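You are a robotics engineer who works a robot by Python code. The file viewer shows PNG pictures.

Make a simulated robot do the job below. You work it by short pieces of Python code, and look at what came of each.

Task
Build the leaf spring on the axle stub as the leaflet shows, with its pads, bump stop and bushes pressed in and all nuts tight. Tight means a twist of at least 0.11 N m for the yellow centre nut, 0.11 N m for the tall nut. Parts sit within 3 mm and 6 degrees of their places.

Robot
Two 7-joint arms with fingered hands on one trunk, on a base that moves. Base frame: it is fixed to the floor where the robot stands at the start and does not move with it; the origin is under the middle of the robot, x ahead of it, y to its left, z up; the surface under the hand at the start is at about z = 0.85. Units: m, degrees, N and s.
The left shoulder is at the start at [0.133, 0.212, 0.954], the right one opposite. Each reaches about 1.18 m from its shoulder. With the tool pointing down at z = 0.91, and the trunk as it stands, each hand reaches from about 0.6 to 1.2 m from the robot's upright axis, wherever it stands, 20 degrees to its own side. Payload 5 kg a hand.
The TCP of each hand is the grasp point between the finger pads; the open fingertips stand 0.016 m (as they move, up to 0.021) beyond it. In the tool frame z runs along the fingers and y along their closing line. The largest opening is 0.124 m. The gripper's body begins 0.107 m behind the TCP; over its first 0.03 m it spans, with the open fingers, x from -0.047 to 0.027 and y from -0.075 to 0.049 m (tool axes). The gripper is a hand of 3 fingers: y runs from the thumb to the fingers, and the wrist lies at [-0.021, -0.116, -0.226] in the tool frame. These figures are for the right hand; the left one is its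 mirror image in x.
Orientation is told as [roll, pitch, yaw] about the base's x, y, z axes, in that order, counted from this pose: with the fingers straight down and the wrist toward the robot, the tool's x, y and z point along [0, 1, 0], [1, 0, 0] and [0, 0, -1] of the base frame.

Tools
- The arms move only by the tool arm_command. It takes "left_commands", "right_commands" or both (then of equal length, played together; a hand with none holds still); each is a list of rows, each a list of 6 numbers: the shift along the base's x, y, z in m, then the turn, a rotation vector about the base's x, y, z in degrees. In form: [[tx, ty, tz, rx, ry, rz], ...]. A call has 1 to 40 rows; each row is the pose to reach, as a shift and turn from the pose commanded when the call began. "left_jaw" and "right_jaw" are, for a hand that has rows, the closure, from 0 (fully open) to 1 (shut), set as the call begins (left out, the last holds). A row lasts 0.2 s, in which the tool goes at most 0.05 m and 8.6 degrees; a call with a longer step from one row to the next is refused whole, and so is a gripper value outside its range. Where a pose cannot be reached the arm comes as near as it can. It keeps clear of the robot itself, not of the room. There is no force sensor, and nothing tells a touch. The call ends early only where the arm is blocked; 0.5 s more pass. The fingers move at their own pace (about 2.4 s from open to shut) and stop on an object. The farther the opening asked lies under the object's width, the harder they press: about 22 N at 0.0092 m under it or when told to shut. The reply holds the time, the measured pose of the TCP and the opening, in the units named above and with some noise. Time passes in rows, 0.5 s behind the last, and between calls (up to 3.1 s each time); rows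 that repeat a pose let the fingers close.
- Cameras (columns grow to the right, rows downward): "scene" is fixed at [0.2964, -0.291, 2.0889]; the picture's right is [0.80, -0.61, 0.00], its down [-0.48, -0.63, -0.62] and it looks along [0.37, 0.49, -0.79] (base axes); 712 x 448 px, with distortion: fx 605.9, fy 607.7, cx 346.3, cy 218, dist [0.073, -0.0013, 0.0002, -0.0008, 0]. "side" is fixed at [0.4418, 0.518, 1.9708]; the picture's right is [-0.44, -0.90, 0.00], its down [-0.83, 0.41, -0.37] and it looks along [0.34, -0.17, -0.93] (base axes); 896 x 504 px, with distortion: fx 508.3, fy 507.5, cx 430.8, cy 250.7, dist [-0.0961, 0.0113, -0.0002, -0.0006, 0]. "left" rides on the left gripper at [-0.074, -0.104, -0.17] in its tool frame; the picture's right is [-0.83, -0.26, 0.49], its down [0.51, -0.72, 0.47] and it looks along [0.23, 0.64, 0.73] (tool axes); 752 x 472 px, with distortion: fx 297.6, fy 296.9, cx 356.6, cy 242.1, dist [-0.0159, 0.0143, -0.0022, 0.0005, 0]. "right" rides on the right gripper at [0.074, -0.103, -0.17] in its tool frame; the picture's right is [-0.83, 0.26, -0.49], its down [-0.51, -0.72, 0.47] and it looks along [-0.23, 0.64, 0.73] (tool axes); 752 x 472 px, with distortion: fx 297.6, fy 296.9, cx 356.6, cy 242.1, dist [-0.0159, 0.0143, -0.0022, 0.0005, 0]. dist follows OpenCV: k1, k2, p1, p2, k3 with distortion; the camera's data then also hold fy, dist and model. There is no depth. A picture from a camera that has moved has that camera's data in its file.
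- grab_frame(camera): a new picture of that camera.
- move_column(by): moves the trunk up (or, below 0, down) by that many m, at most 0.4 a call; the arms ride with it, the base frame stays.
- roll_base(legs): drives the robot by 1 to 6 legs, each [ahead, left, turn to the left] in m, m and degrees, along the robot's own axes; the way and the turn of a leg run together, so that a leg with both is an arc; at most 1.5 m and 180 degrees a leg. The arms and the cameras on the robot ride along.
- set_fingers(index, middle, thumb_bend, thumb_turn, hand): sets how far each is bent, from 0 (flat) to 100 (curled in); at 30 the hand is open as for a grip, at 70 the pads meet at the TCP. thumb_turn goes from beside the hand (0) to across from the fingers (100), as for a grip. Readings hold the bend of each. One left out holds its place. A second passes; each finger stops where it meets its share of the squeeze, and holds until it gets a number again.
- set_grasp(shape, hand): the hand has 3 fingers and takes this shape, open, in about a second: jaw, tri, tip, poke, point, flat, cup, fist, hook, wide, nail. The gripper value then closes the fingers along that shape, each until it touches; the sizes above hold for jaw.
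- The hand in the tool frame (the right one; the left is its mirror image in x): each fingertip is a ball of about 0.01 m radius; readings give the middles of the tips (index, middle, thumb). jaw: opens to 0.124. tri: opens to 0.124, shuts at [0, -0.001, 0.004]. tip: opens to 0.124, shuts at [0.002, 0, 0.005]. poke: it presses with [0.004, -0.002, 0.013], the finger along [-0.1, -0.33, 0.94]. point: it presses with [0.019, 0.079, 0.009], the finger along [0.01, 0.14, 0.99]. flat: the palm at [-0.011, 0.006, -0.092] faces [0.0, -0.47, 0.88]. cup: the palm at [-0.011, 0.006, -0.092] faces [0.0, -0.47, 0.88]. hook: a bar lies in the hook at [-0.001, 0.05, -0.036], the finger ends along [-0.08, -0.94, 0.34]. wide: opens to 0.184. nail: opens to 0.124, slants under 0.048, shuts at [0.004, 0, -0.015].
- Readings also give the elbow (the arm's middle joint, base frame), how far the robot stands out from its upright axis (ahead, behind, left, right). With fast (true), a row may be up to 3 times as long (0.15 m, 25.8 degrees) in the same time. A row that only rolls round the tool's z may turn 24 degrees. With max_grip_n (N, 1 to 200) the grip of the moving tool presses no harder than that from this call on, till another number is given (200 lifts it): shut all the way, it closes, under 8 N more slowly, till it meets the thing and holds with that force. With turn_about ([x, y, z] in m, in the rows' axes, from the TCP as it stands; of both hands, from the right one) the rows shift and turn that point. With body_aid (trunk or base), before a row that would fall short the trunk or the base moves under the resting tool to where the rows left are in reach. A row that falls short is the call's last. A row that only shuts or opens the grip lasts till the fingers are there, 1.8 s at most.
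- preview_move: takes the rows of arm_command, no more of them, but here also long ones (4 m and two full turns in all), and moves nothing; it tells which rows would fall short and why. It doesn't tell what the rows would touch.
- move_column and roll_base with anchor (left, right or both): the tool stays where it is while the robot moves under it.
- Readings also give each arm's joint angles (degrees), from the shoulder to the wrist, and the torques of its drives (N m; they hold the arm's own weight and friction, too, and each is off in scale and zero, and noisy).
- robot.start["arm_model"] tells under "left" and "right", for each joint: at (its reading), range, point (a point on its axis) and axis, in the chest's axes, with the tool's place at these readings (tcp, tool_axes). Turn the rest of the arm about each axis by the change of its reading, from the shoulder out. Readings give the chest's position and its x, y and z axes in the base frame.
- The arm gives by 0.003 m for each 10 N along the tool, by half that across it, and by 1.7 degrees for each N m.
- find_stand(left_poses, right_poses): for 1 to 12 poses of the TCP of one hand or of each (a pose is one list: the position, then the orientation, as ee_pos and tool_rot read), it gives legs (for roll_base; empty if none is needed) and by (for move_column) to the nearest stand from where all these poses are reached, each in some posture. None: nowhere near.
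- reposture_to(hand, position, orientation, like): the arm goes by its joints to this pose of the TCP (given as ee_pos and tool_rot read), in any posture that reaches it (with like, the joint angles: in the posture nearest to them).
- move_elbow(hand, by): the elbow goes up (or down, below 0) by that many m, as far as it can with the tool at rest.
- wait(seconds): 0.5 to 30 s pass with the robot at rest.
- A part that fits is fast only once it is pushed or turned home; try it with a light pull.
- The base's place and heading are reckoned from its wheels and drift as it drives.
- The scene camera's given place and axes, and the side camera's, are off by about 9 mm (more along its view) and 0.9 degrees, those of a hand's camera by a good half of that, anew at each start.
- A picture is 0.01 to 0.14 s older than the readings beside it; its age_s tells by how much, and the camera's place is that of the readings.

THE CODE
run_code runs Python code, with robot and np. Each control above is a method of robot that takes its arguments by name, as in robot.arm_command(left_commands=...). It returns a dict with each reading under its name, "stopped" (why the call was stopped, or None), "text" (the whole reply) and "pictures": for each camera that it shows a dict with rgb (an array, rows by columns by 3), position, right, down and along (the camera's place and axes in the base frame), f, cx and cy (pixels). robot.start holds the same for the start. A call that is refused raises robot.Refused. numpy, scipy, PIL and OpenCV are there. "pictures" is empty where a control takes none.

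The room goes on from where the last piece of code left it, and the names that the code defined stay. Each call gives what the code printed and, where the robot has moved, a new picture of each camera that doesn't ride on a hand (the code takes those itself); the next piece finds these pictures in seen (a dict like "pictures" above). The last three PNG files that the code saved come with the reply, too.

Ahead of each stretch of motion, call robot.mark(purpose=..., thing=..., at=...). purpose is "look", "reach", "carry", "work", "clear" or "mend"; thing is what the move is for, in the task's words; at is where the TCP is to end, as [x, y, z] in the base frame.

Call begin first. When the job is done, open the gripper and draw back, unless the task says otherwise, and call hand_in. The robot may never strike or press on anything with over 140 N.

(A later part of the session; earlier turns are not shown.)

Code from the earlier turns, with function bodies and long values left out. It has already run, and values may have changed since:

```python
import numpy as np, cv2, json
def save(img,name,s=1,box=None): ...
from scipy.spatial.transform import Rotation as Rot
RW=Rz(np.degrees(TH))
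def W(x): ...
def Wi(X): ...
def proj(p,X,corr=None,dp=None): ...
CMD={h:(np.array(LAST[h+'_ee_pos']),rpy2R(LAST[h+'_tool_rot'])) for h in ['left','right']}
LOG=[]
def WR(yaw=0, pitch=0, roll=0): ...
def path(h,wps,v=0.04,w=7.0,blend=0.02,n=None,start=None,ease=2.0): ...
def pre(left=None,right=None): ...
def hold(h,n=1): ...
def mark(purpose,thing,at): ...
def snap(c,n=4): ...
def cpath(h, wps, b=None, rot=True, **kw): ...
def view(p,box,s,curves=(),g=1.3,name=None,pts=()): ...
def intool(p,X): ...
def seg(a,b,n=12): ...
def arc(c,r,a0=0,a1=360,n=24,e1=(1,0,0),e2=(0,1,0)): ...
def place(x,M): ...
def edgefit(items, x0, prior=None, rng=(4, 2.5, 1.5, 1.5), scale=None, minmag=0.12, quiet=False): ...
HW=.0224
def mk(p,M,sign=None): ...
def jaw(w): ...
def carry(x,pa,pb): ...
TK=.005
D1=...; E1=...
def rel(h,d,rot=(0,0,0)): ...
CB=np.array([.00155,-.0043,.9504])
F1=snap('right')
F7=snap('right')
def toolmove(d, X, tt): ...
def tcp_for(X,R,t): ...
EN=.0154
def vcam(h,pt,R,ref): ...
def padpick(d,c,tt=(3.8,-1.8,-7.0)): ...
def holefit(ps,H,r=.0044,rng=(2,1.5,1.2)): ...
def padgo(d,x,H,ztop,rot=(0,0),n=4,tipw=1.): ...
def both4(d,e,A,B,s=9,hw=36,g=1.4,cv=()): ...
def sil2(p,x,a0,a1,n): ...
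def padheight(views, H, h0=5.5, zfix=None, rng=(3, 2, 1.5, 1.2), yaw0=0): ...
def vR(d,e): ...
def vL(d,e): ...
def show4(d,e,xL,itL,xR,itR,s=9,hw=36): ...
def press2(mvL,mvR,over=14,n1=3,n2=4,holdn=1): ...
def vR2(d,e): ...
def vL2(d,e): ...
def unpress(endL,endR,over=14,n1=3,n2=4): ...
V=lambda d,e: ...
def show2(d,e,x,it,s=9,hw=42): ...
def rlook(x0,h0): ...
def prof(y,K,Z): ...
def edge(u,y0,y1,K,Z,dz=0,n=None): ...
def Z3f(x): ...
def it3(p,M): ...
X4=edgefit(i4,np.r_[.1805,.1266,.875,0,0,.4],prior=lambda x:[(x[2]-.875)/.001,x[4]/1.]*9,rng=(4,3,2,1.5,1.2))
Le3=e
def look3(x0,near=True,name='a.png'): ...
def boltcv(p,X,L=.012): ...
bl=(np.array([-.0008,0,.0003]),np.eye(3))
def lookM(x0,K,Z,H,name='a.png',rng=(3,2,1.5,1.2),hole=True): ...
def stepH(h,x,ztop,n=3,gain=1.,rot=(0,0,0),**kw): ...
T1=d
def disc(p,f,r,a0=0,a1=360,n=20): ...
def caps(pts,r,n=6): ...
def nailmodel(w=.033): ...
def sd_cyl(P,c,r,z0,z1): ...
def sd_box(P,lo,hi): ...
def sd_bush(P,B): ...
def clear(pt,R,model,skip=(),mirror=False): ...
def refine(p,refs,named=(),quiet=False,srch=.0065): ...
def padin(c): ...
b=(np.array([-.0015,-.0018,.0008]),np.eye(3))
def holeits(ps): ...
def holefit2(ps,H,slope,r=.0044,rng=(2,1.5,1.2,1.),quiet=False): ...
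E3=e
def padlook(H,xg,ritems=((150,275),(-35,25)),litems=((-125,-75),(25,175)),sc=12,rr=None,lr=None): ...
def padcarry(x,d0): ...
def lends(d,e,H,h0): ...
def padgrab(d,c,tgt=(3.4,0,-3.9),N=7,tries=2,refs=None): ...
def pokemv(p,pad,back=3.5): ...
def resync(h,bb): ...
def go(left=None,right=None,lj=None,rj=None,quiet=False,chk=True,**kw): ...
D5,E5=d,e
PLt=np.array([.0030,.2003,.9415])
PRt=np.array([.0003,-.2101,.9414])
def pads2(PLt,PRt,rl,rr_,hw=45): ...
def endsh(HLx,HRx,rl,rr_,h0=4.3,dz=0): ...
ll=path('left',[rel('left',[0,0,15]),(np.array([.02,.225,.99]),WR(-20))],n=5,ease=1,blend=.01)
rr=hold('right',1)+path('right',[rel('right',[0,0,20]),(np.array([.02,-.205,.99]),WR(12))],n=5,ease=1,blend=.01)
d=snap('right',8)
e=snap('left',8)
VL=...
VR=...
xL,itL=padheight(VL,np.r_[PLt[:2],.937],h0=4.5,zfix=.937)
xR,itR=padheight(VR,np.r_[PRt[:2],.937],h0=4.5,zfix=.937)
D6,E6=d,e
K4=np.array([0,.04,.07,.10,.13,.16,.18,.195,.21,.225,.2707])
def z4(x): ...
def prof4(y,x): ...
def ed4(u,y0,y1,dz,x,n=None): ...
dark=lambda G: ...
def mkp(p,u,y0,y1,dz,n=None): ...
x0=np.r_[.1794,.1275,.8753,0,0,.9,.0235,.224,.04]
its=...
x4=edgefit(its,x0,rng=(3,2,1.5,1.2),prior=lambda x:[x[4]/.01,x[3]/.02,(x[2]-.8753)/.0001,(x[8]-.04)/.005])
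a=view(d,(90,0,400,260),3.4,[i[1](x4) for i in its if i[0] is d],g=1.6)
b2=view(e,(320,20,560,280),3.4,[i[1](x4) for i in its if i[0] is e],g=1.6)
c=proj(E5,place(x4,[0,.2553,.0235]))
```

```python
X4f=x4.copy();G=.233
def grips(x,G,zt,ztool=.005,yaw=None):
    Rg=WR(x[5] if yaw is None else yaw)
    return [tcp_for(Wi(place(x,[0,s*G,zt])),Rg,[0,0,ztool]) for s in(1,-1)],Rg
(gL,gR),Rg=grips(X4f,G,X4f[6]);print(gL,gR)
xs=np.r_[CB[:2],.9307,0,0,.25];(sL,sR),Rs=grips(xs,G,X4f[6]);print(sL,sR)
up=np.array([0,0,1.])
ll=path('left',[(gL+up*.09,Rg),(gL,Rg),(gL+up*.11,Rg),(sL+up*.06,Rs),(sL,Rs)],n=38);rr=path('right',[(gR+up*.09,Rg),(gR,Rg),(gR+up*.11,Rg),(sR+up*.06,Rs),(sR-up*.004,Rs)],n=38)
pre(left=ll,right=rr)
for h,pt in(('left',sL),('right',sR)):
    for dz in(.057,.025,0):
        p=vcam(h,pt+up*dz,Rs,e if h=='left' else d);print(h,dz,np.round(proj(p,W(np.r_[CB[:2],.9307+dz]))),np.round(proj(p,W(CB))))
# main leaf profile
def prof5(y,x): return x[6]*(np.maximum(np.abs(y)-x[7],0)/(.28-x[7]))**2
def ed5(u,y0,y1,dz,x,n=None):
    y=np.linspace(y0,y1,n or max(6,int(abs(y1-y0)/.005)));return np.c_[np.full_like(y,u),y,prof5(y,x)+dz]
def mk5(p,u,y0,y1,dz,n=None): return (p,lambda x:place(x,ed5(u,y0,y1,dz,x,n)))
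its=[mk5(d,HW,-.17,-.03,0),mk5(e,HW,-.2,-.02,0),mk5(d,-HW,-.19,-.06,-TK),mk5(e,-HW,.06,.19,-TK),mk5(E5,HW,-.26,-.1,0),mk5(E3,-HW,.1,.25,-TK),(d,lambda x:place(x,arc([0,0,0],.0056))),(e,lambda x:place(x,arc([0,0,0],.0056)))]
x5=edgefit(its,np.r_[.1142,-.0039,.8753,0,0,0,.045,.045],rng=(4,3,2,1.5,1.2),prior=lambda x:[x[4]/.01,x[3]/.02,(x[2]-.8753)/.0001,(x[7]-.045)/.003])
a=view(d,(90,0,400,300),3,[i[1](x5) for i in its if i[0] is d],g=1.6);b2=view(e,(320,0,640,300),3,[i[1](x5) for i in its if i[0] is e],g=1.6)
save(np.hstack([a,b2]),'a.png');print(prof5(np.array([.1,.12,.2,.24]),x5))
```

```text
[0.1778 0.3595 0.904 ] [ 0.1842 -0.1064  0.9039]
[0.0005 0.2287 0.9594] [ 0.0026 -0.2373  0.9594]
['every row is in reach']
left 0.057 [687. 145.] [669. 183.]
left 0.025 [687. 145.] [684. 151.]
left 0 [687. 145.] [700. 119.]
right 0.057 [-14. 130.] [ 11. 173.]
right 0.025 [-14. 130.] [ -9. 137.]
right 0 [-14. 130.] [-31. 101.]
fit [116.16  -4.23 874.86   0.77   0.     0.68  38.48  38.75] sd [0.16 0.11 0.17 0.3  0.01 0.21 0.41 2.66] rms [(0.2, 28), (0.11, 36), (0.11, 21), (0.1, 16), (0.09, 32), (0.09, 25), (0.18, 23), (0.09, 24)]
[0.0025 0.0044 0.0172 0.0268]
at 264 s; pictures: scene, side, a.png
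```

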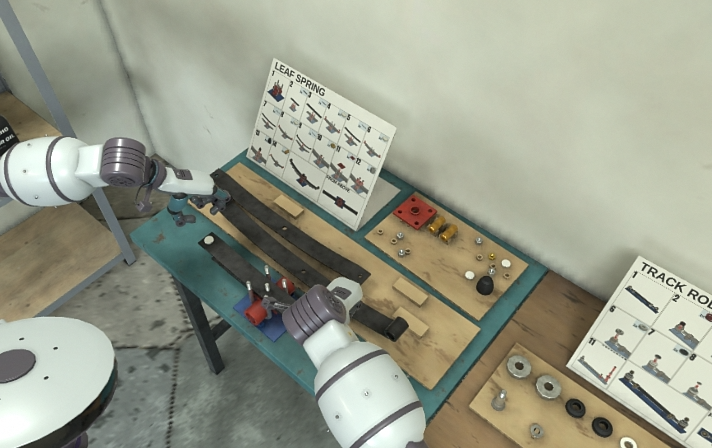

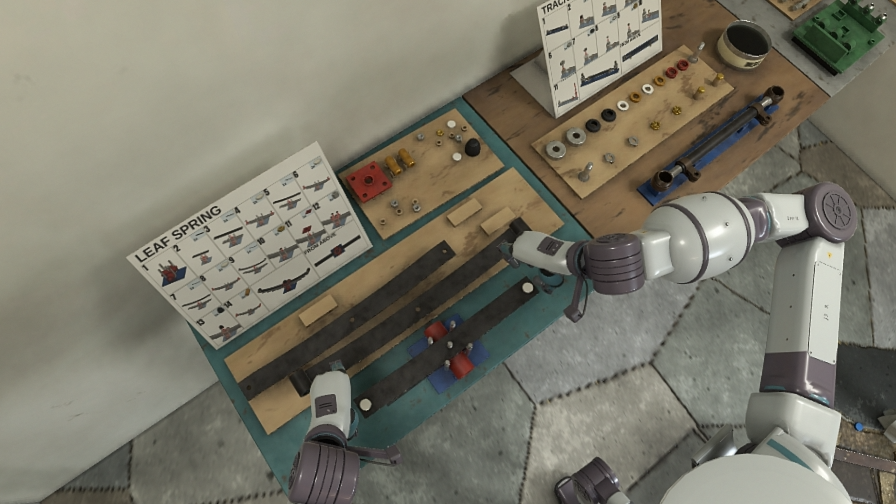

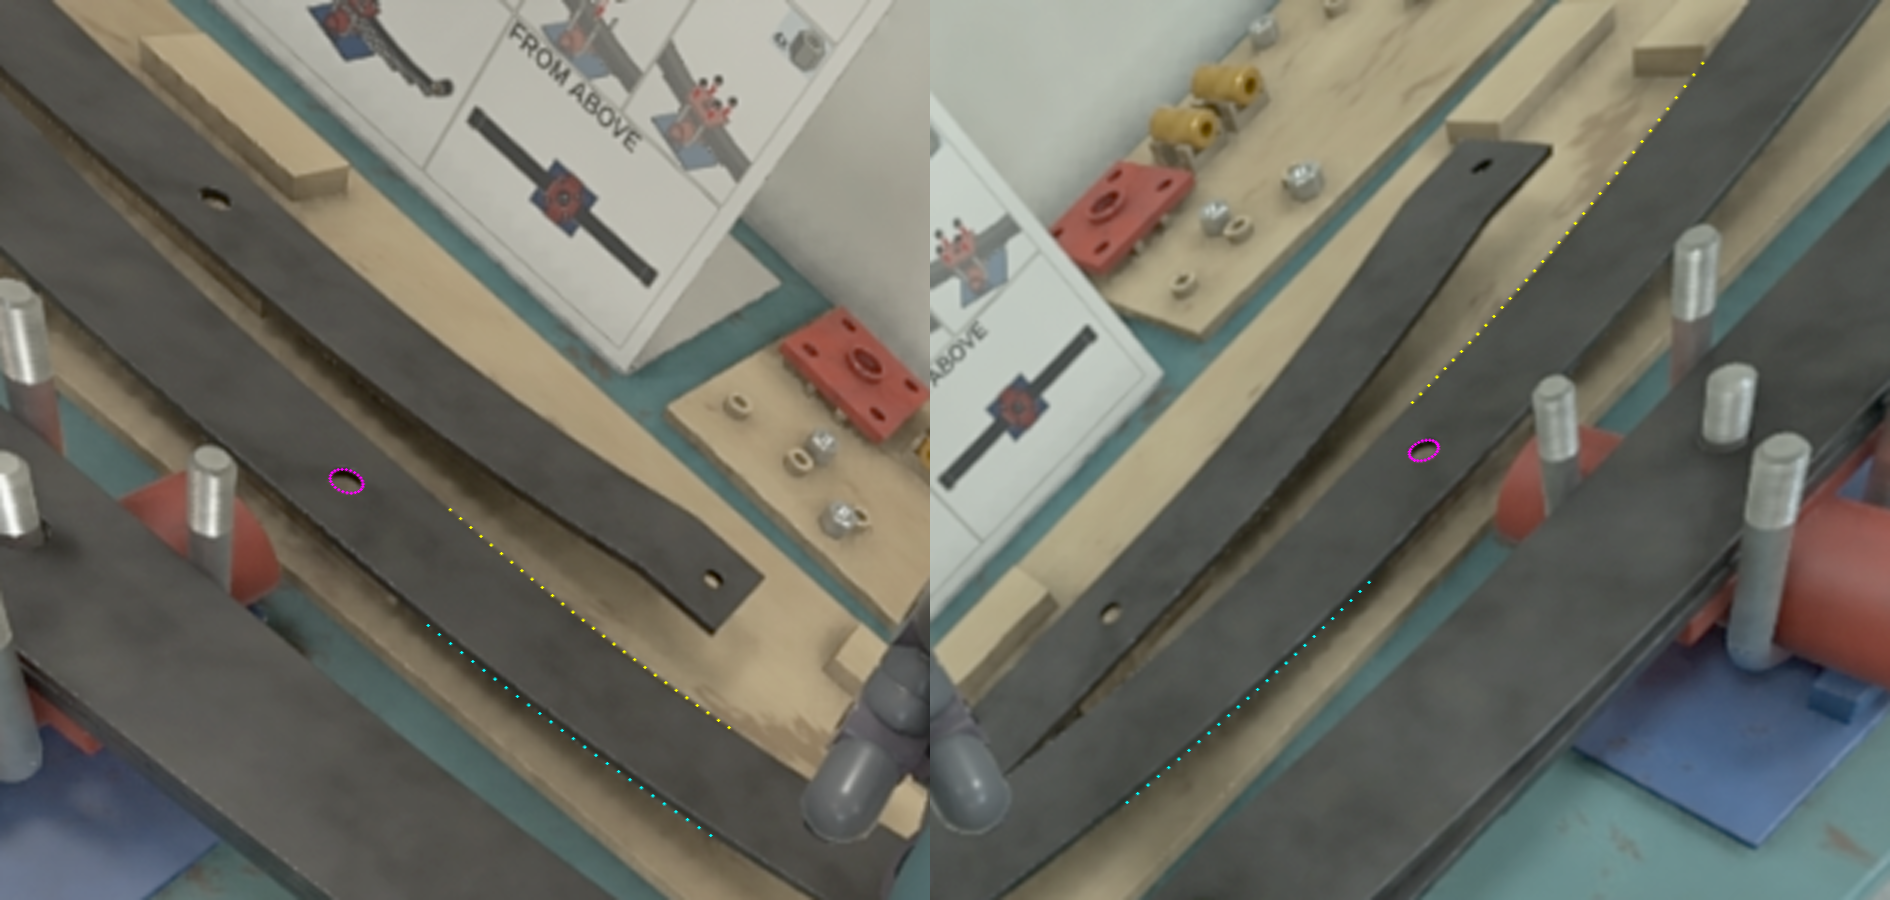

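```python
GL,GR=.233,.229
def grips(x,zt,ztool=.005):
    RL=WR(x[5]-2);RR=WR(x[5]+6)
    return tcp_for(Wi(place(x,[0,GL,zt])),RL,[0,0,ztool]),RL,tcp_for(Wi(place(x,[0,-GR,zt])),RR,[0,0,ztool]),RR
gL,RL,gR,RR=grips(X4f,X4f[6])
sL,RLs,sR,RRs=grips(xs,X4f[6]);p=vcam('right',sR,RRs,d);print(proj(p,W(np.r_[CB[:2],.9307])))
mark('reach','fourth leaf, with both hands',gR)
LAST=robot.set_grasp(shape='jaw',hand='left');LAST=robot.set_grasp(shape='jaw',hand='right')
ll=cpath('left',[([.10,.33,1.0],WR(-8)),(gL+up*.07+[-.012,0,0],RL),(gL+up*.028,RL)],b=bl,n=10,ease=2,blend=.03)
rr=cpath('right',[([.12,-.14,.99],WR(9)),(gR+up*.06+[-.008,-.004,0],RR),(gR+up*.028,RR)],b=b,n=10,ease=2,blend=.03)
r=go(left=ll,right=rr,lj=jaw(.06),rj=jaw(.06),max_grip_n=200)
d=snap('right',6);e=snap('left',6);refine(d,[D6,F1,D1,T1],['uNL']);refine(e,[F1,F7,Le3,E3],[])
save(np.vstack([e['rgb'],d['rgb']]),'b.png',1.4);print(r['left_fingertips'],r['right_fingertips'])
```

```text
[ 39.8134 118.1251]
left t 268.1 at [177.3 361.3 931.3] err [-1.3  1.7 -0.4] [ 0.    0.   -0.04] w 0.0599 bend [51.0, 51.0, 51.0, 100.0] elb [-0.33  0.59  1.1 ]
right t 268.1 at [ 184.5 -101.9  930. ] err [-1.2 -1.3 -1.1] [ 0.11 -0.09 -0.04] w 0.0599 bend [51.0, 51.0, 51.0, 100.0] elb [-0.12 -0.53  1.13]
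   left joints allow a turn about the tool's z of [180.0, -150.0]
   right joints allow a turn about the tool's z of [140.0, -210.0]
refine: no landmarks
refine: no landmarks
[[-0.0091, 0.04, 0.0052], [0.0149, 0.0387, 0.0047], [-0.0005, -0.041, 0.0041]] [[0.0092, 0.0406, 0.0052], [-0.0165, 0.0392, 0.0058], [0.0003, -0.041, 0.0036]]
at 268 s; pictures: scene, side, b.png
```

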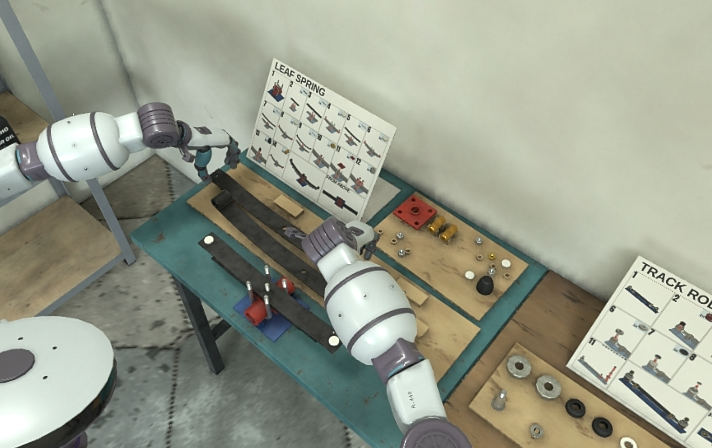

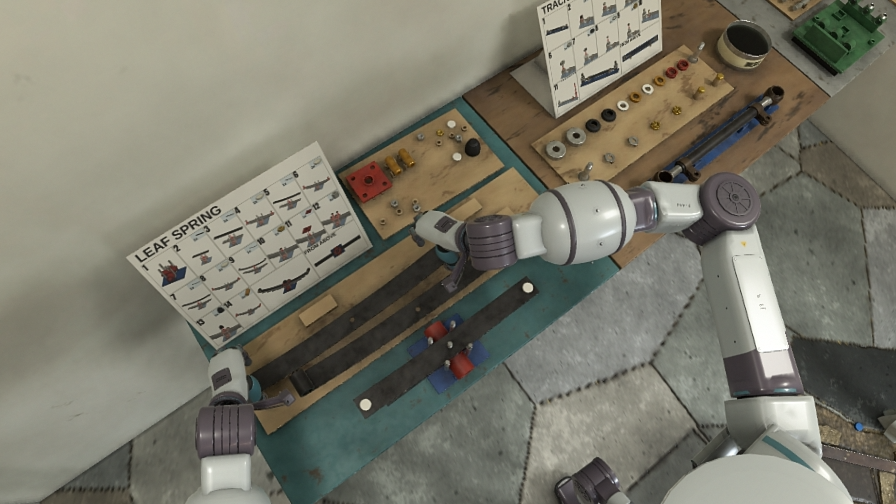

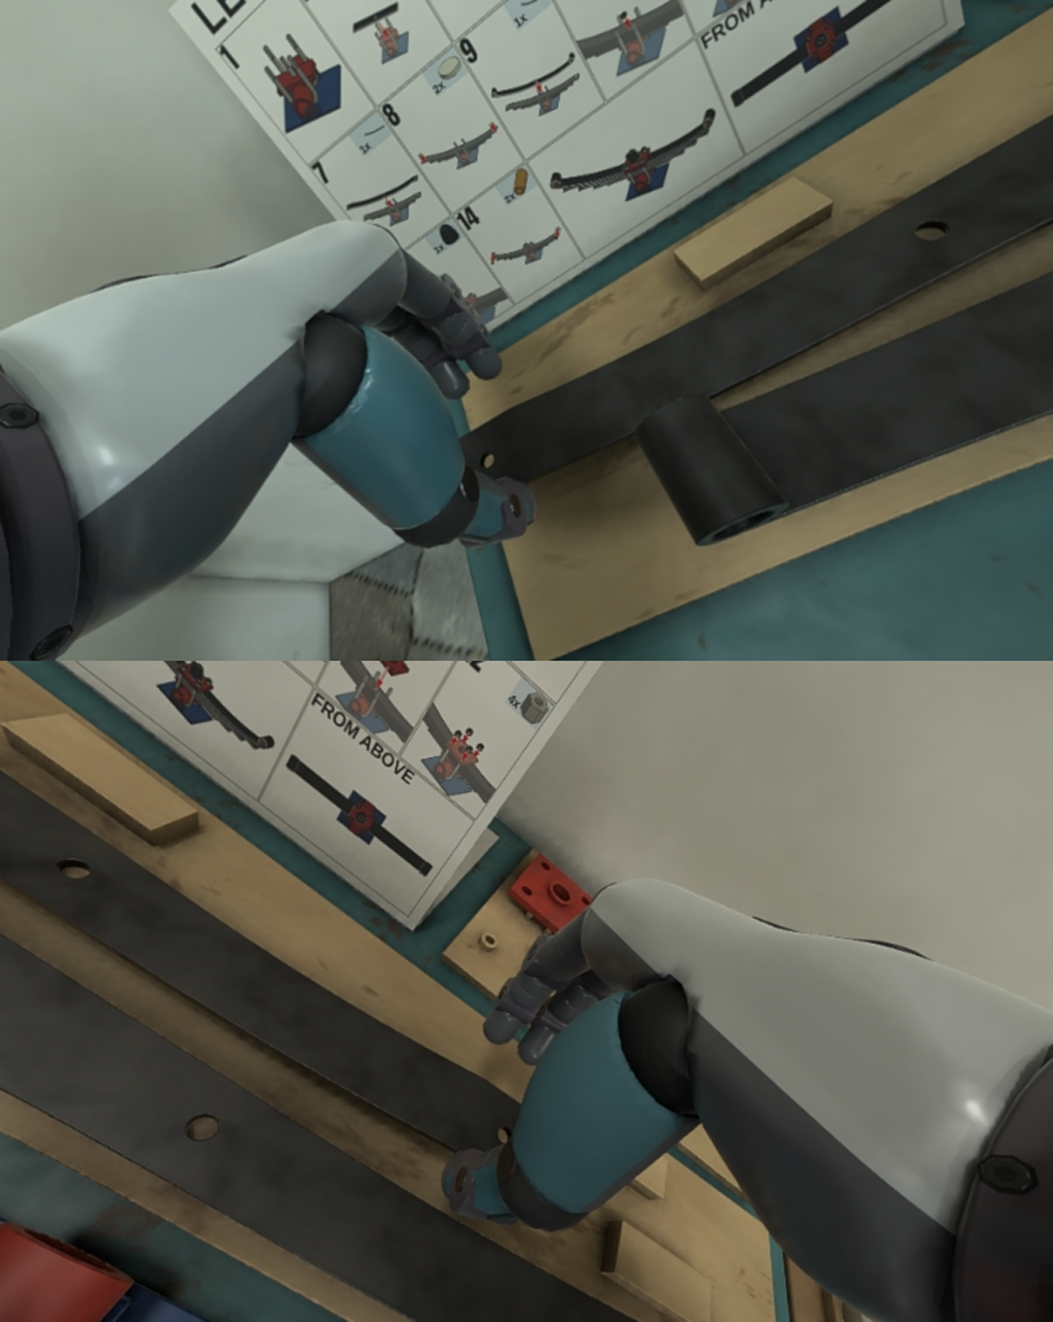

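```python
for l in LOG:
    q=l[1]
    for h in('left','right'):
        if q.get(h+'_shape')=='jaw' and .025<q[h+'_gripper_width']<.046 and h in l[0]: print(q['clock'],h,q[h+'_gripper_width'],(np.array(q[h+'_fingertips'])*1000).round(1).tolist())
P4=X4f[6:9]
def E4_(u,y0,y1,dz,n=None): return ed4(u,y0,y1,dz,np.r_[np.zeros(6),P4],n)
def its4(p,s):
    return [mk(p,E4_(HW,s*.0,s*.225,0)),mk(p,E4_(-HW,s*.03,s*.10 if s>0 else s*.2,-TK if s<0 else 0)),mk(p,arc([0,0,0],.0056)),mk(p,arc([0,s*.2553,P4[0]],.0044))]+([mk(p,E4_(-HW,.2,.24,0))] if s>0 else [])
ims=[];xx={}
for p,s in((e,1),(d,-1)):
    it=its4(p,s);x=edgefit(it,X4f[:6],prior=lambda x:list((x[3:6]-X4f[3:6])/.03),rng=(4,3,2,1.5,1.2));xx[s]=x
    print('grip pt in tool',np.round(intool(p,place(x,[0,s*(GL if s>0 else GR),P4[0]]))*1000,1))
    ims.append(view(p,(320,120,752,400) if s>0 else (0,120,432,400),2.2,[i[1](x) for i in it],g=1.7))
save(np.hstack(ims),'a.png')
```

```text
13.5 right 0.0407 [[9.1, 29.2, 4.2], [-16.1, 31.3, 4.3], [-0.2, -29.8, 3.0]]
15.1 right 0.0392 [[8.3, 29.9, 5.0], [-15.7, 30.4, 3.8], [0.0, -30.9, 4.0]]
18.4 right 0.0395 [[8.3, 29.9, 5.0], [-14.8, 29.4, 4.0], [-0.1, -30.3, 2.5]]
24.4 right 0.0414 [[8.2, 31.1, 5.4], [-14.3, 29.5, 4.1], [0.9, -30.2, 3.4]]
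26.6 right 0.0377 [[9.4, 28.6, 5.2], [-15.8, 29.0, 5.5], [0.1, -29.9, 2.7]]
30.6 right 0.0376 [[7.6, 27.9, 4.5], [-15.8, 29.0, 5.5], [-0.7, -30.9, 4.2]]
32.1 right 0.0383 [[7.6, 27.9, 4.5], [-15.8, 29.0, 5.5], [-0.5, -30.6, 3.1]]
33.4 right 0.0386 [[7.9, 28.1, 3.7], [-15.4, 27.9, 4.9], [-0.5, -30.6, 3.1]]
35.0 right 0.0386 [[7.9, 28.1, 3.7], [-15.4, 27.9, 4.9], [-0.5, -30.6, 3.1]]
36.4 right 0.0387 [[7.9, 28.1, 3.7], [-15.4, 27.9, 4.9], [-0.5, -30.6, 3.1]]
37.0 right 0.0393 [[7.9, 28.1, 3.7], [-15.4, 27.9, 4.9], [-0.7, -31.2, 2.8]]
46.4 right 0.0404 [[8.0, 29.1, 5.3], [-15.4, 30.0, 4.7], [1.1, -29.0, 3.9]]
62.8 right 0.0333 [[9.8, 28.8, 3.3], [-15.5, 28.8, 4.6], [0.6, -23.6, 3.1]]
66.7 right 0.03 [[9.7, 24.2, 5.1], [-16.0, 23.7, 4.6], [0.7, -23.6, 2.1]]
68.4 right 0.0295 [[9.7, 24.2, 5.1], [-16.0, 23.7, 4.6], [-0.4, -33.6, 3.9]]
70.7 right 0.0272 [[9.7, 24.2, 5.1], [-16.0, 23.7, 4.6], [0.7, -25.3, 4.8]]
72.8 right 0.0292 [[9.7, 24.2, 5.1], [-16.0, 23.7, 4.6], [-1.9, -29.2, 3.8]]
74.7 right 0.0285 [[9.7, 24.2, 5.1], [-16.0, 23.7, 4.6], [1.4, -25.2, 3.1]]
84.3 right 0.0347 [[8.9, 27.3, 5.5], [-16.6, 26.6, 5.3], [1.3, -28.6, 4.6]]
86.0 right 0.0358 [[8.9, 27.3, 5.5], [-16.1, 26.4, 4.2], [1.3, -28.6, 4.6]]
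87.1 right 0.0335 [[7.6, 25.9, 5.3], [-14.9, 22.0, 2.9], [1.2, -27.8, 3.9]]
88.5 right 0.0433 [[9.0, 31.6, 5.5], [-14.1, 30.2, 5.2], [0.2, -32.6, 4.1]]
93.0 right 0.0385 [[8.7, 26.8, 4.8], [-15.4, 27.7, 4.8], [-0.1, -30.0, 2.3]]
95.3 right 0.0363 [[9.3, 27.7, 5.5], [-14.7, 27.1, 3.5], [0.7, -29.5, 4.3]]
102.5 right 0.0395 [[7.4, 29.0, 4.6], [-16.7, 30.2, 3.2], [0.0, -29.4, 3.4]]
104.3 right 0.0394 [[7.4, 29.0, 4.6], [-16.7, 30.2, 3.2], [-1.7, -30.3, 3.2]]
108.3 right 0.0393 [[8.9, 27.9, 4.9], [-16.7, 30.2, 3.2], [-1.7, -30.3, 3.2]]
109.1 right 0.0393 [[8.9, 27.9, 4.9], [-16.7, 30.2, 3.2], [-1.7, -30.3, 3.2]]
110.1 right 0.0393 [[8.9, 27.9, 4.9], [-16.7, 30.2, 3.2], [-1.7, -30.3, 3.2]]
111.7 right 0.0392 [[8.9, 27.9, 4.9], [-16.7, 30.2, 3.2], [-1.7, -30.3, 3.2]]
113.0 right 0.0393 [[8.9, 27.9, 4.9], [-15.8, 28.9, 4.7], [-0.1, -29.8, 3.2]]
113.4 right 0.0393 [[7.9, 29.1, 5.5], [-15.8, 28.9, 4.7], [-0.1, -29.8, 3.2]]
195.2 left 0.0399 [[-8.9, 27.2, 4.8], [16.5, 28.1, 5.1], [0.4, -33.1, 3.0]]
197.0 left 0.0368 [[-8.9, 26.2, 5.5], [16.2, 27.3, 4.7], [0.5, -33.1, 3.5]]
200.9 left 0.0365 [[-8.9, 26.2, 5.5], [16.2, 27.3, 4.7], [0.5, -33.1, 3.5]]
201.9 left 0.0365 [[-8.9, 26.2, 5.5], [16.2, 27.3, 4.7], [0.5, -33.1, 3.5]]
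202.8 left 0.0365 [[-8.9, 26.2, 5.5], [16.2, 27.3, 4.7], [0.5, -33.1, 3.5]]
203.9 left 0.0364 [[-8.9, 26.2, 5.5], [16.2, 27.3, 4.7], [0.5, -33.1, 3.5]]
205.2 left 0.0364 [[-8.9, 26.2, 5.5], [16.2, 27.3, 4.7], [0.5, -33.1, 3.5]]
205.5 left 0.0364 [[-8.9, 26.2, 5.5], [16.2, 27.3, 4.7], [0.5, -33.1, 3.5]]
fit [180.6  127.09 875.02  -0.    -0.87   0.79] sd [0.09 0.1  0.16 0.03 0.22 0.02] rms [(0.07, 45), (0.12, 14), (0.18, 20), (0.09, 21), (0.51, 5)]
grip pt in tool [-2.6  0.  32.5]
fit [182.72 127.18 875.37   0.22  -0.01   0.76] sd [0.11 0.14 0.21 0.11 0.05 0.05] rms [(0.13, 45), (0.16, 22), (0.21, 20), (0.17, 24)]
grip pt in tool [ 0.2  0.9 33. ]
at 268 s; pictures: a.png
```

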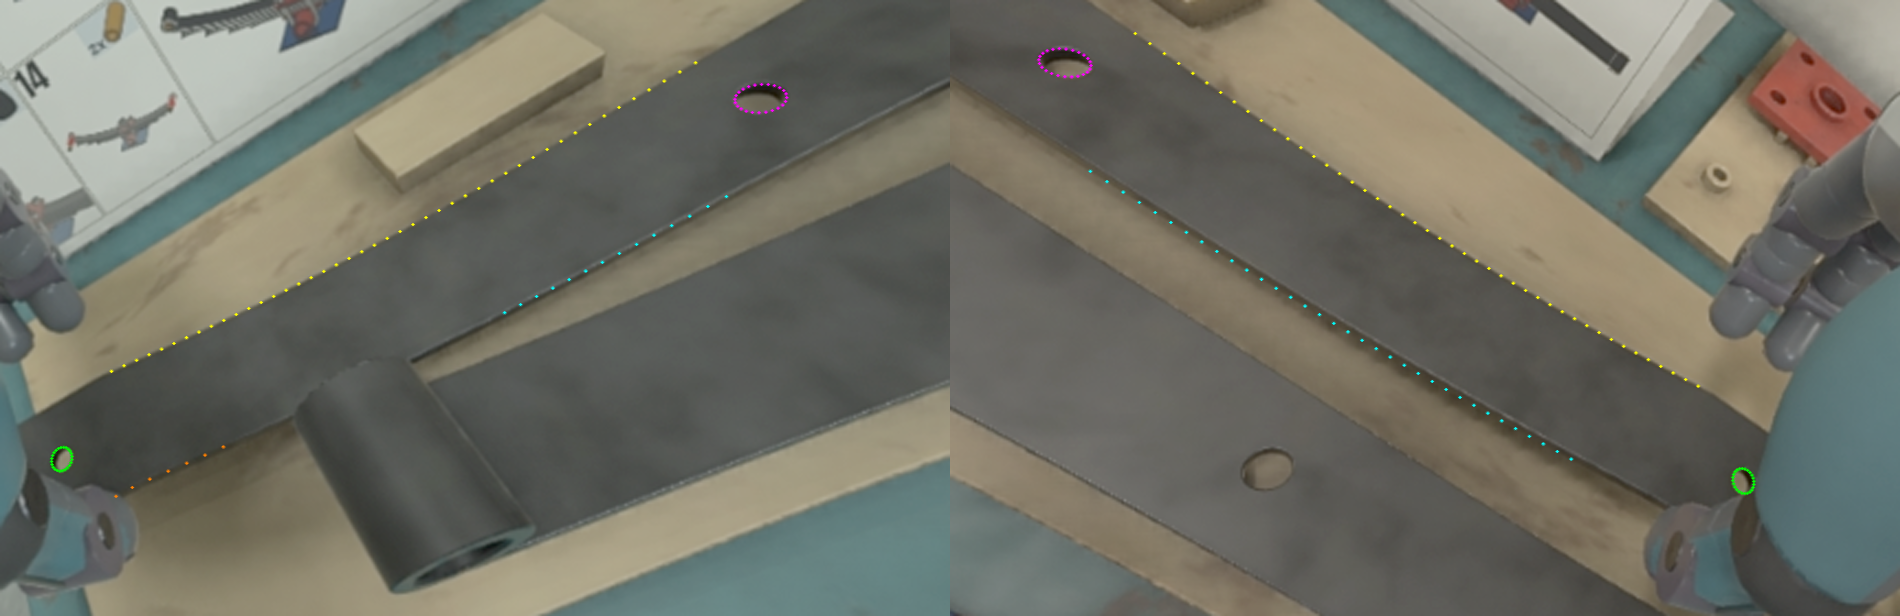

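```python
def gpt(x,s): return Wi(place(x,[0,s*(GL if s>0 else GR),P4[0]]))
mvL=toolmove(e,gpt(xx[1],1),[0,0,4.5]);mvR=toolmove(d,gpt(xx[-1],-1),[0,0,4.5]);print(mvL,mvR)
r=go(left=path('left',[rel('left',mvL)],n=4,ease=1),right=path('right',[rel('right',mvR)],n=4,ease=1),lj=jaw(.056),rj=jaw(.056))
def its4(p,s):
    return [mk(p,E4_(HW,s*.0,s*.19,0)),mk(p,E4_(-HW,s*.03,s*.09 if s>0 else s*.19,-TK if s<0 else 0)),mk(p,arc([0,0,0],.0056))]+([mk(p,E4_(-HW,.19,.215,0))] if s>0 else [])
def own4(x0,itf=None,name='a.png',gp=None):
    d=snap('right',6);e=snap('left',6);ims=[];xx={}
    for p,s in((e,1),(d,-1)):
        xi=x0[s] if isinstance(x0,dict) else x0
        it=(itf or its4)(p,s);x=edgefit(it,xi[:6],prior=lambda x:list((x[3:6]-xi[3:6])/np.array([.3,1,.3])),rng=(4,3,2,1.5,1.2));xx[s]=x
        print('grip pt in tool',np.round(intool(p,W((gp or gpt)(x,s)))*1000,1))
        ims.append(view(p,(320,80,752,400) if s>0 else (0,80,432,400),2.2,[i[1](x) for i in it],g=1.7))
    save(np.hstack(ims),name);return xx,e,d
xx,e,d=own4(xx)
```

```text
[ -0.0113  -2.5367 -28.0346] [  0.9462   0.3007 -28.5206]
left t 269.3 at [178.  359.5 904.1] err [-0.6  2.5  0.5] [0.   0.   0.06] w 0.0557 bend [52.0, 52.0, 52.0, 100.0] elb [-0.33  0.59  1.1 ]
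right t 269.3 at [ 184.5 -102.5  903.4] err [-2.1 -2.2  0.8] [ 0.11 -0.09 -0.04] w 0.0561 bend [52.0, 52.0, 52.0, 100.0] elb [-0.12 -0.54  1.11]
   left joints allow a turn about the tool's z of [190.0, -150.0]
   right joints allow a turn about the tool's z of [140.0, -210.0]
fit [178.77 128.72 877.96  -0.87  -0.18   0.15] sd [0.78 1.16 1.5  0.37 0.82 0.24] rms [(0.08, 38), (0.08, 12), (0.11, 22), (0.15, 6)]
grip pt in tool [ 3.1 -0.   5.6]
fit [189.62 140.98 859.9    1.    -6.03   1.32] sd [0.58 0.99 1.15 0.38 0.78 0.21] rms [(0.11, 38), (0.11, 32), (0.22, 23)]
grip pt in tool [12.5 10.  24. ]
at 269 s; pictures: scene, side, a.png
```

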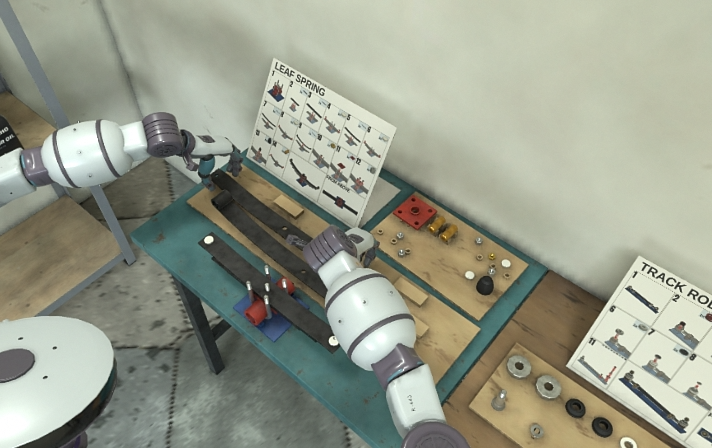

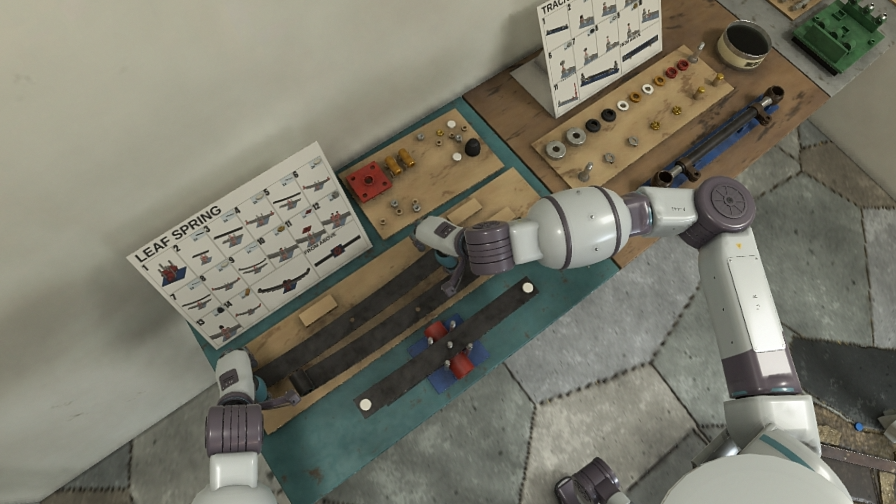

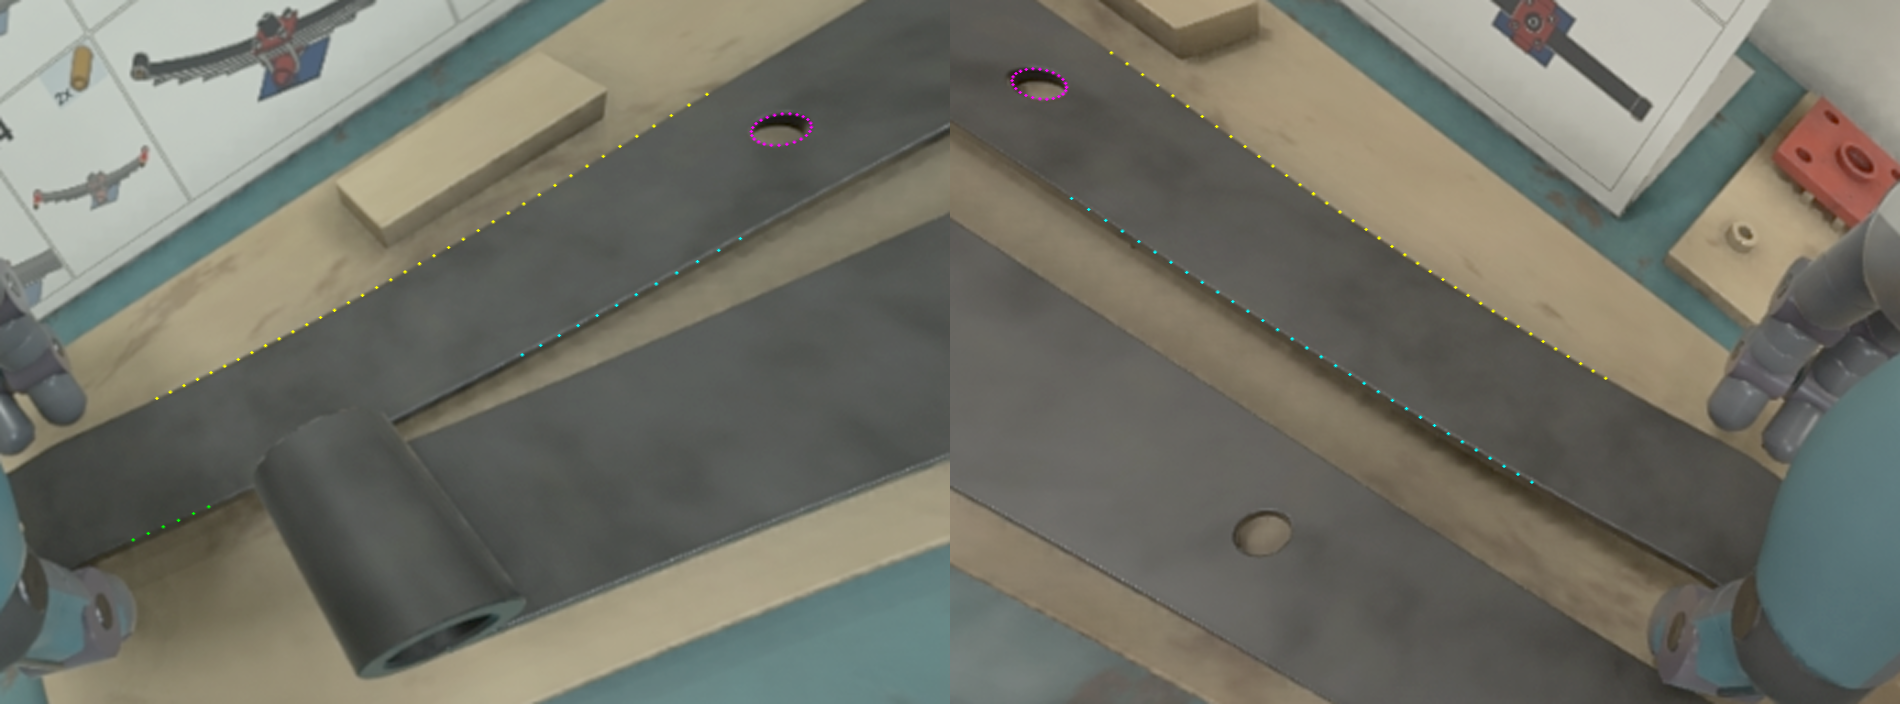

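```python
def its4(p,s):
    return [mk(p,E4_(HW,s*.0,s*.2,0)),mk(p,E4_(-HW,s*.03,s*.09 if s>0 else s*.19,0)),mk(p,arc([0,0,0],.0056))]
for p,s in((e,1),(d,-1)):
    it=its4(p,s)+[(p,lambda x:W(arc(x[:3]-X4f[:3]+x5[:3],.0056)))]*(s<0);x=edgefit(it,X4f[:6]+[.001,0,0,0,0,0],prior=lambda x:list((x[3:6]-X4f[3:6])/.01),rng=(3,2,1.5,1.2));xx[s]=x
    print('grip pt in tool',np.round(intool(p,W(gpt(x,s)))*1000,1))
```

```text
fit [179.18 128.46 877.5    0.     0.     0.78] sd [0.26 0.36 0.46 0.01 0.01 0.01] rms [(0.1, 40), (0.11, 12), (0.11, 21)]
grip pt in tool [ 2.4 -2.1  2.5]
fit [180.86 127.31 876.13   0.     0.     0.64] sd [0.1  0.13 0.17 0.01 0.01 0.04] rms [(0.08, 40), (0.1, 32), (0.29, 22), (0.51, 20)]
grip pt in tool [ 0.4 -0.6  3.9]
at 269 s; pictures: none, as the robot has not moved
```

```python
r=go(left=hold('left'),right=hold('right'),lj=1.,rj=1.,max_grip_n=200)
print(r['left_fingertips'],r['right_fingertips'])
if .03<r['left_gripper_width']<.047 and .03<r['right_gripper_width']<.047:
    mark('carry','fourth leaf onto the centre bolt',sR)
    r=go(left=path('left',[rel('left',[0,0,22])],n=3,ease=1),right=path('right',[rel('right',[0,0,22])],n=3,ease=1))
    print(r['left_fingertips'],r['right_fingertips'])
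def st4(x0,name='a.png',rl=None,rr_=None,prof_=None,y1=.2,rng=(4,3,2,1.5,1.2),hole=True,near=(-TK,-TK),y0=.035):
    Ef=prof_ or E4_
    d=snap('right',6);e=snap('left',6)
    if rl: refine(e,rl,['uNL'],quiet=True);refine(d,rr_,['uNL'],quiet=True);print('nl',e.get('nl'),d.get('nl'))
    x0=x0(e,d) if callable(x0) else x0
    it=[]
    for p,s,nz in((e,1,near[0]),(d,-1,near[1])):
        it+=[mk(p,Ef(HW,s*y0,s*y1,0)),mk(p,Ef(-HW,s*y0,s*y1,nz))]+[mk(p,arc([0,0,0],.0056))]*hole
    x=edgefit(it,x0[:6],rng=rng)
    save(np.hstack([view(p,(320,40,752,400) if s>0 else (0,40,432,400),2.2,[i[1](x) for i in it if i[0] is p],g=1.7) for p,s in((e,1),(d,-1))]),name)
    return x,e,d
x,e,d=st4(X4f[:6]+[0,0,.019,0,0,0]);print([np.round(intool(p,W(gpt(x,s)))*1000,1) for p,s in((e,1),(d,-1))])
```

```text
left t 270.6 at [178.1 359.5 904. ] err [-0.5  2.5  0.4] [ 0.    0.   -0.04] w 0.0414 bend [58.0, 58.0, 56.0, 100.0] elb [-0.33  0.59  1.1 ]
right t 270.6 at [ 184.5 -102.6  903.5] err [-2.  -2.3  0.9] [ 0.11 -0.09 -0.04] w 0.0404 bend [58.0, 59.0, 56.0, 100.0] elb [-0.12 -0.54  1.11]
   left joints allow a turn about the tool's z of [190.0, -150.0]
   right joints allow a turn about the tool's z of [140.0, -210.0]
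[[-0.0088, 0.0286, 0.0049], [0.0153, 0.0285, 0.0038], [0.0006, -0.0319, 0.0032]] [[0.0094, 0.0274, 0.0045], [-0.016, 0.0258, 0.0048], [-0.0001, -0.0335, 0.0042]]
left t 272.5 at [176.8 358.3 925.5] err [-1.8  1.3 -0.1] [0.   0.   0.06] w 0.0377 bend [58.0, 59.0, 57.0, 100.0] elb [-0.33  0.59  1.09]
right t 272.5 at [ 184.6 -102.1  924.6] err [-1.9 -1.8 -0. ] [ 0.11 -0.09 -0.24] w 0.037 bend [58.0, 60.0, 57.0, 100.0] elb [-0.12 -0.54  1.12]
   left joints allow a turn about the tool's z of [180.0, -150.0]
   right joints allow a turn about the tool's z of [140.0, -210.0]
[[-0.0083, 0.0283, 0.0045], [0.0159, 0.0282, 0.0047], [0.0, -0.0319, 0.0034]] [[0.0087, 0.0273, 0.0053], [-0.0158, 0.0264, 0.0037], [0.0001, -0.0329, 0.0034]]
fit [181.49 126.92 895.77   0.01  -0.97   0.83] sd [0.06 0.08 0.1  0.15 0.22 0.08] rms [(0.26, 33), (0.25, 31), (0.51, 23), (0.19, 33), (0.22, 33), (0.32, 22)]
[array([ 0.5, -0.6,  6.2]), array([ 0.5, -0.2,  6.1])]
at 272 s; pictures: scene, side, a.png
```

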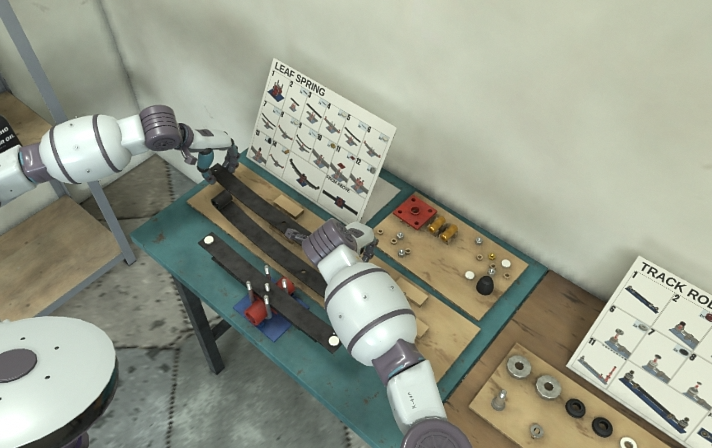

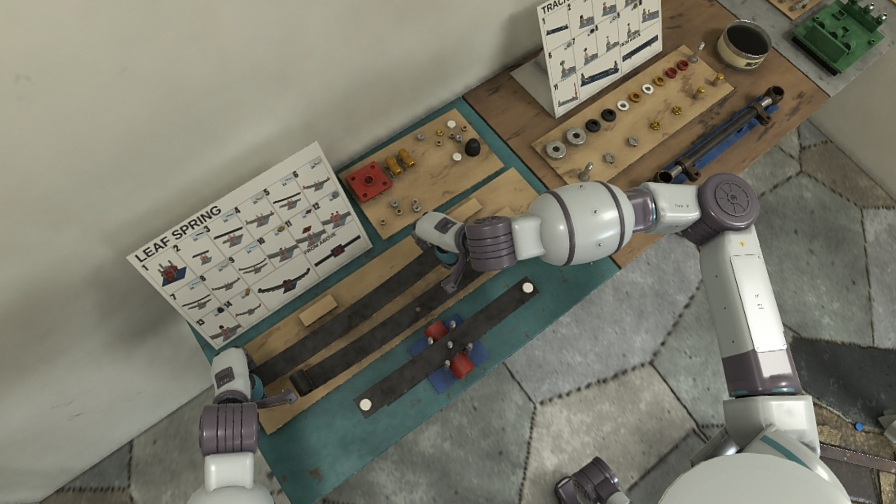

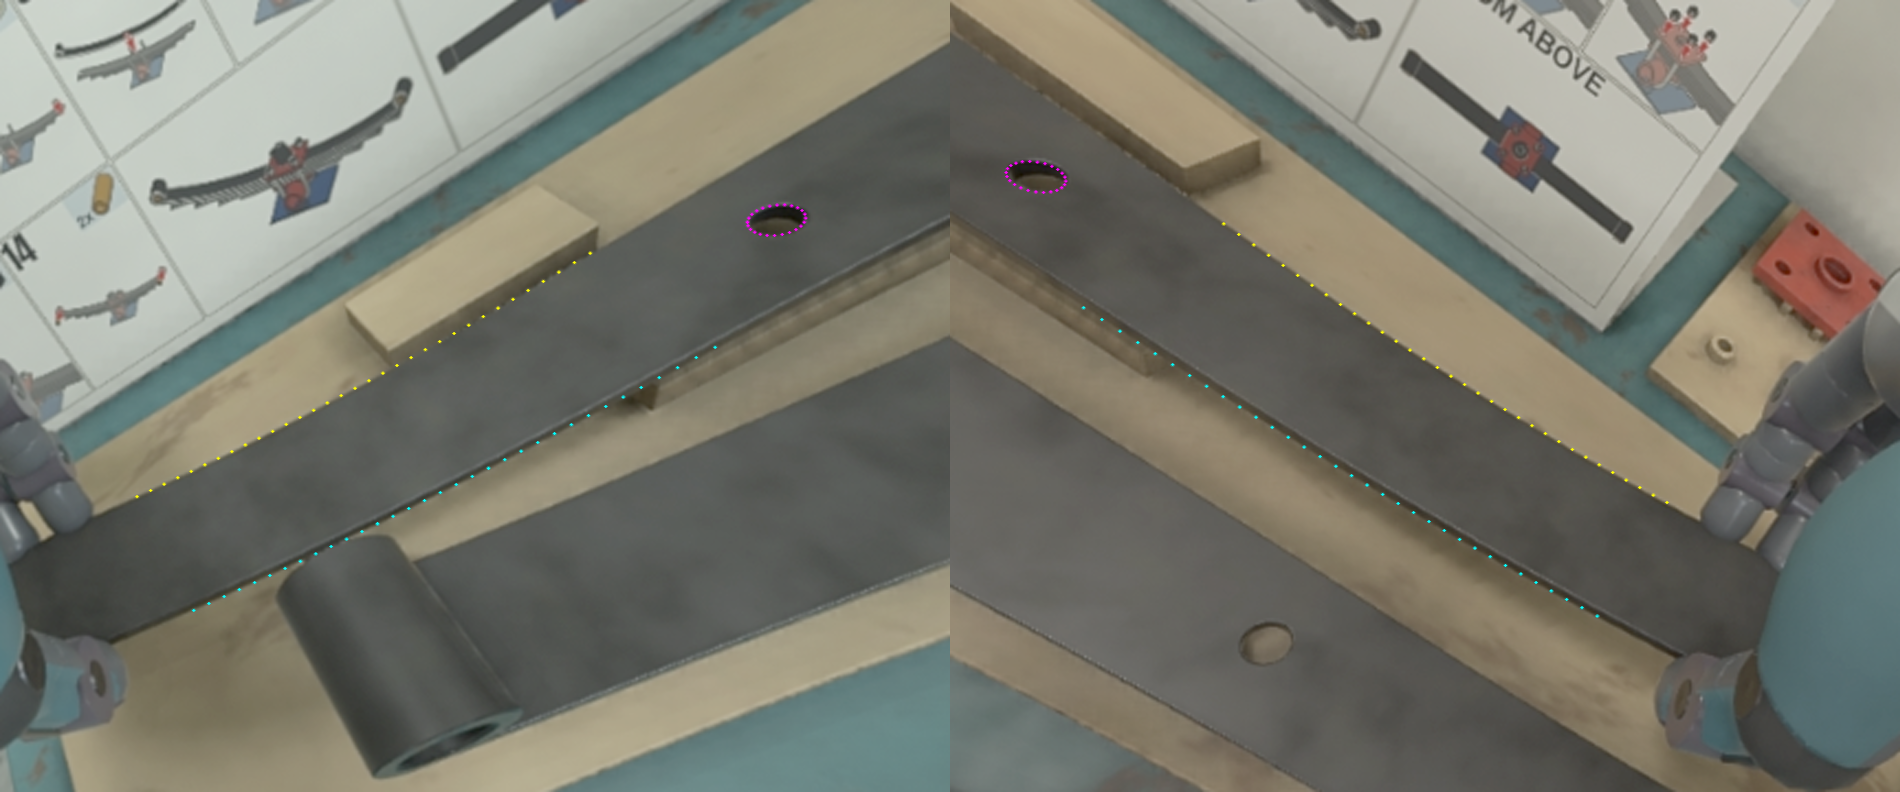

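```python
def both(c,wps,**kw):
    # rigid move of a part held by both hands: c = its centre (kit), wps = [(centre, rotvec deg kit)]
    ps=path('left',[(w[0],RW@Rot.from_rotvec(np.radians(w[1])).as_matrix()@RW.T) for w in wps],start=(W(c),np.eye(3)),**kw)
    return {h:[(p+Q@(CMD[h][0]-W(c)),Q@CMD[h][1]) for p,Q in ps] for h in('left','right')}
rz=[0,0,.1-x[5]]
mv=both(x[:3],[([.179,.122,.955],[0,0,0]),([.15,.085,.992],[0,0,0]),([.03,.005,.992],rz),([CB[0],CB[1],.984],rz)],v=.03,blend=.035,ease=2.5)
print(len(mv['left']));e0_,d0_,x0_=e,d,x.copy()
r=go(**mv)
x,e,d=st4(lambda e,d:(carry(x0_,e0_,e)+carry(x0_,d0_,d))/2,rl=[E6,E1],rr_=[D6,D1],y0=.05)
print('hole-bolt',np.round((x[:3]-CB)*1000,1),[np.round(intool(p,W(gpt(x,s)))*1000,1) for p,s in((e,1),(d,-1))])
```

```text
13
left t 275.7 at [   2.1  226.4 1014.6] err [0.5 0.5 0.7] [-0.1   0.1   0.09] w 0.0372 bend [58.0, 59.0, 57.0, 100.0] elb [-0.36  0.6   1.13]
right t 275.7 at [   2.  -232.6 1012. ] err [-1.7 -1.  -0.9] [0.09 0.11 0.19] w 0.0363 bend [58.0, 59.0, 57.0, 100.0] elb [-0.27 -0.67  1.16]
   left joints allow a turn about the tool's z of [220.0, -120.0]
   right joints allow a turn about the tool's z of [110.0, -230.0]
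nl 32 15
fit [  1.    -5.18 984.62   2.01   3.19   1.17] sd [0.07 0.07 0.09 0.26 0.26 0.13] rms [(0.6, 20), (0.24, 28), (0.29, 24), (0.25, 26), (0.43, 19), (0.43, 22)]
hole-bolt [-0.5 -0.9 34.2] [array([ 0.1, -4. , -1.8]), array([-1. ,  5.7, 13.4])]
at 276 s; pictures: scene, side, a.png
```

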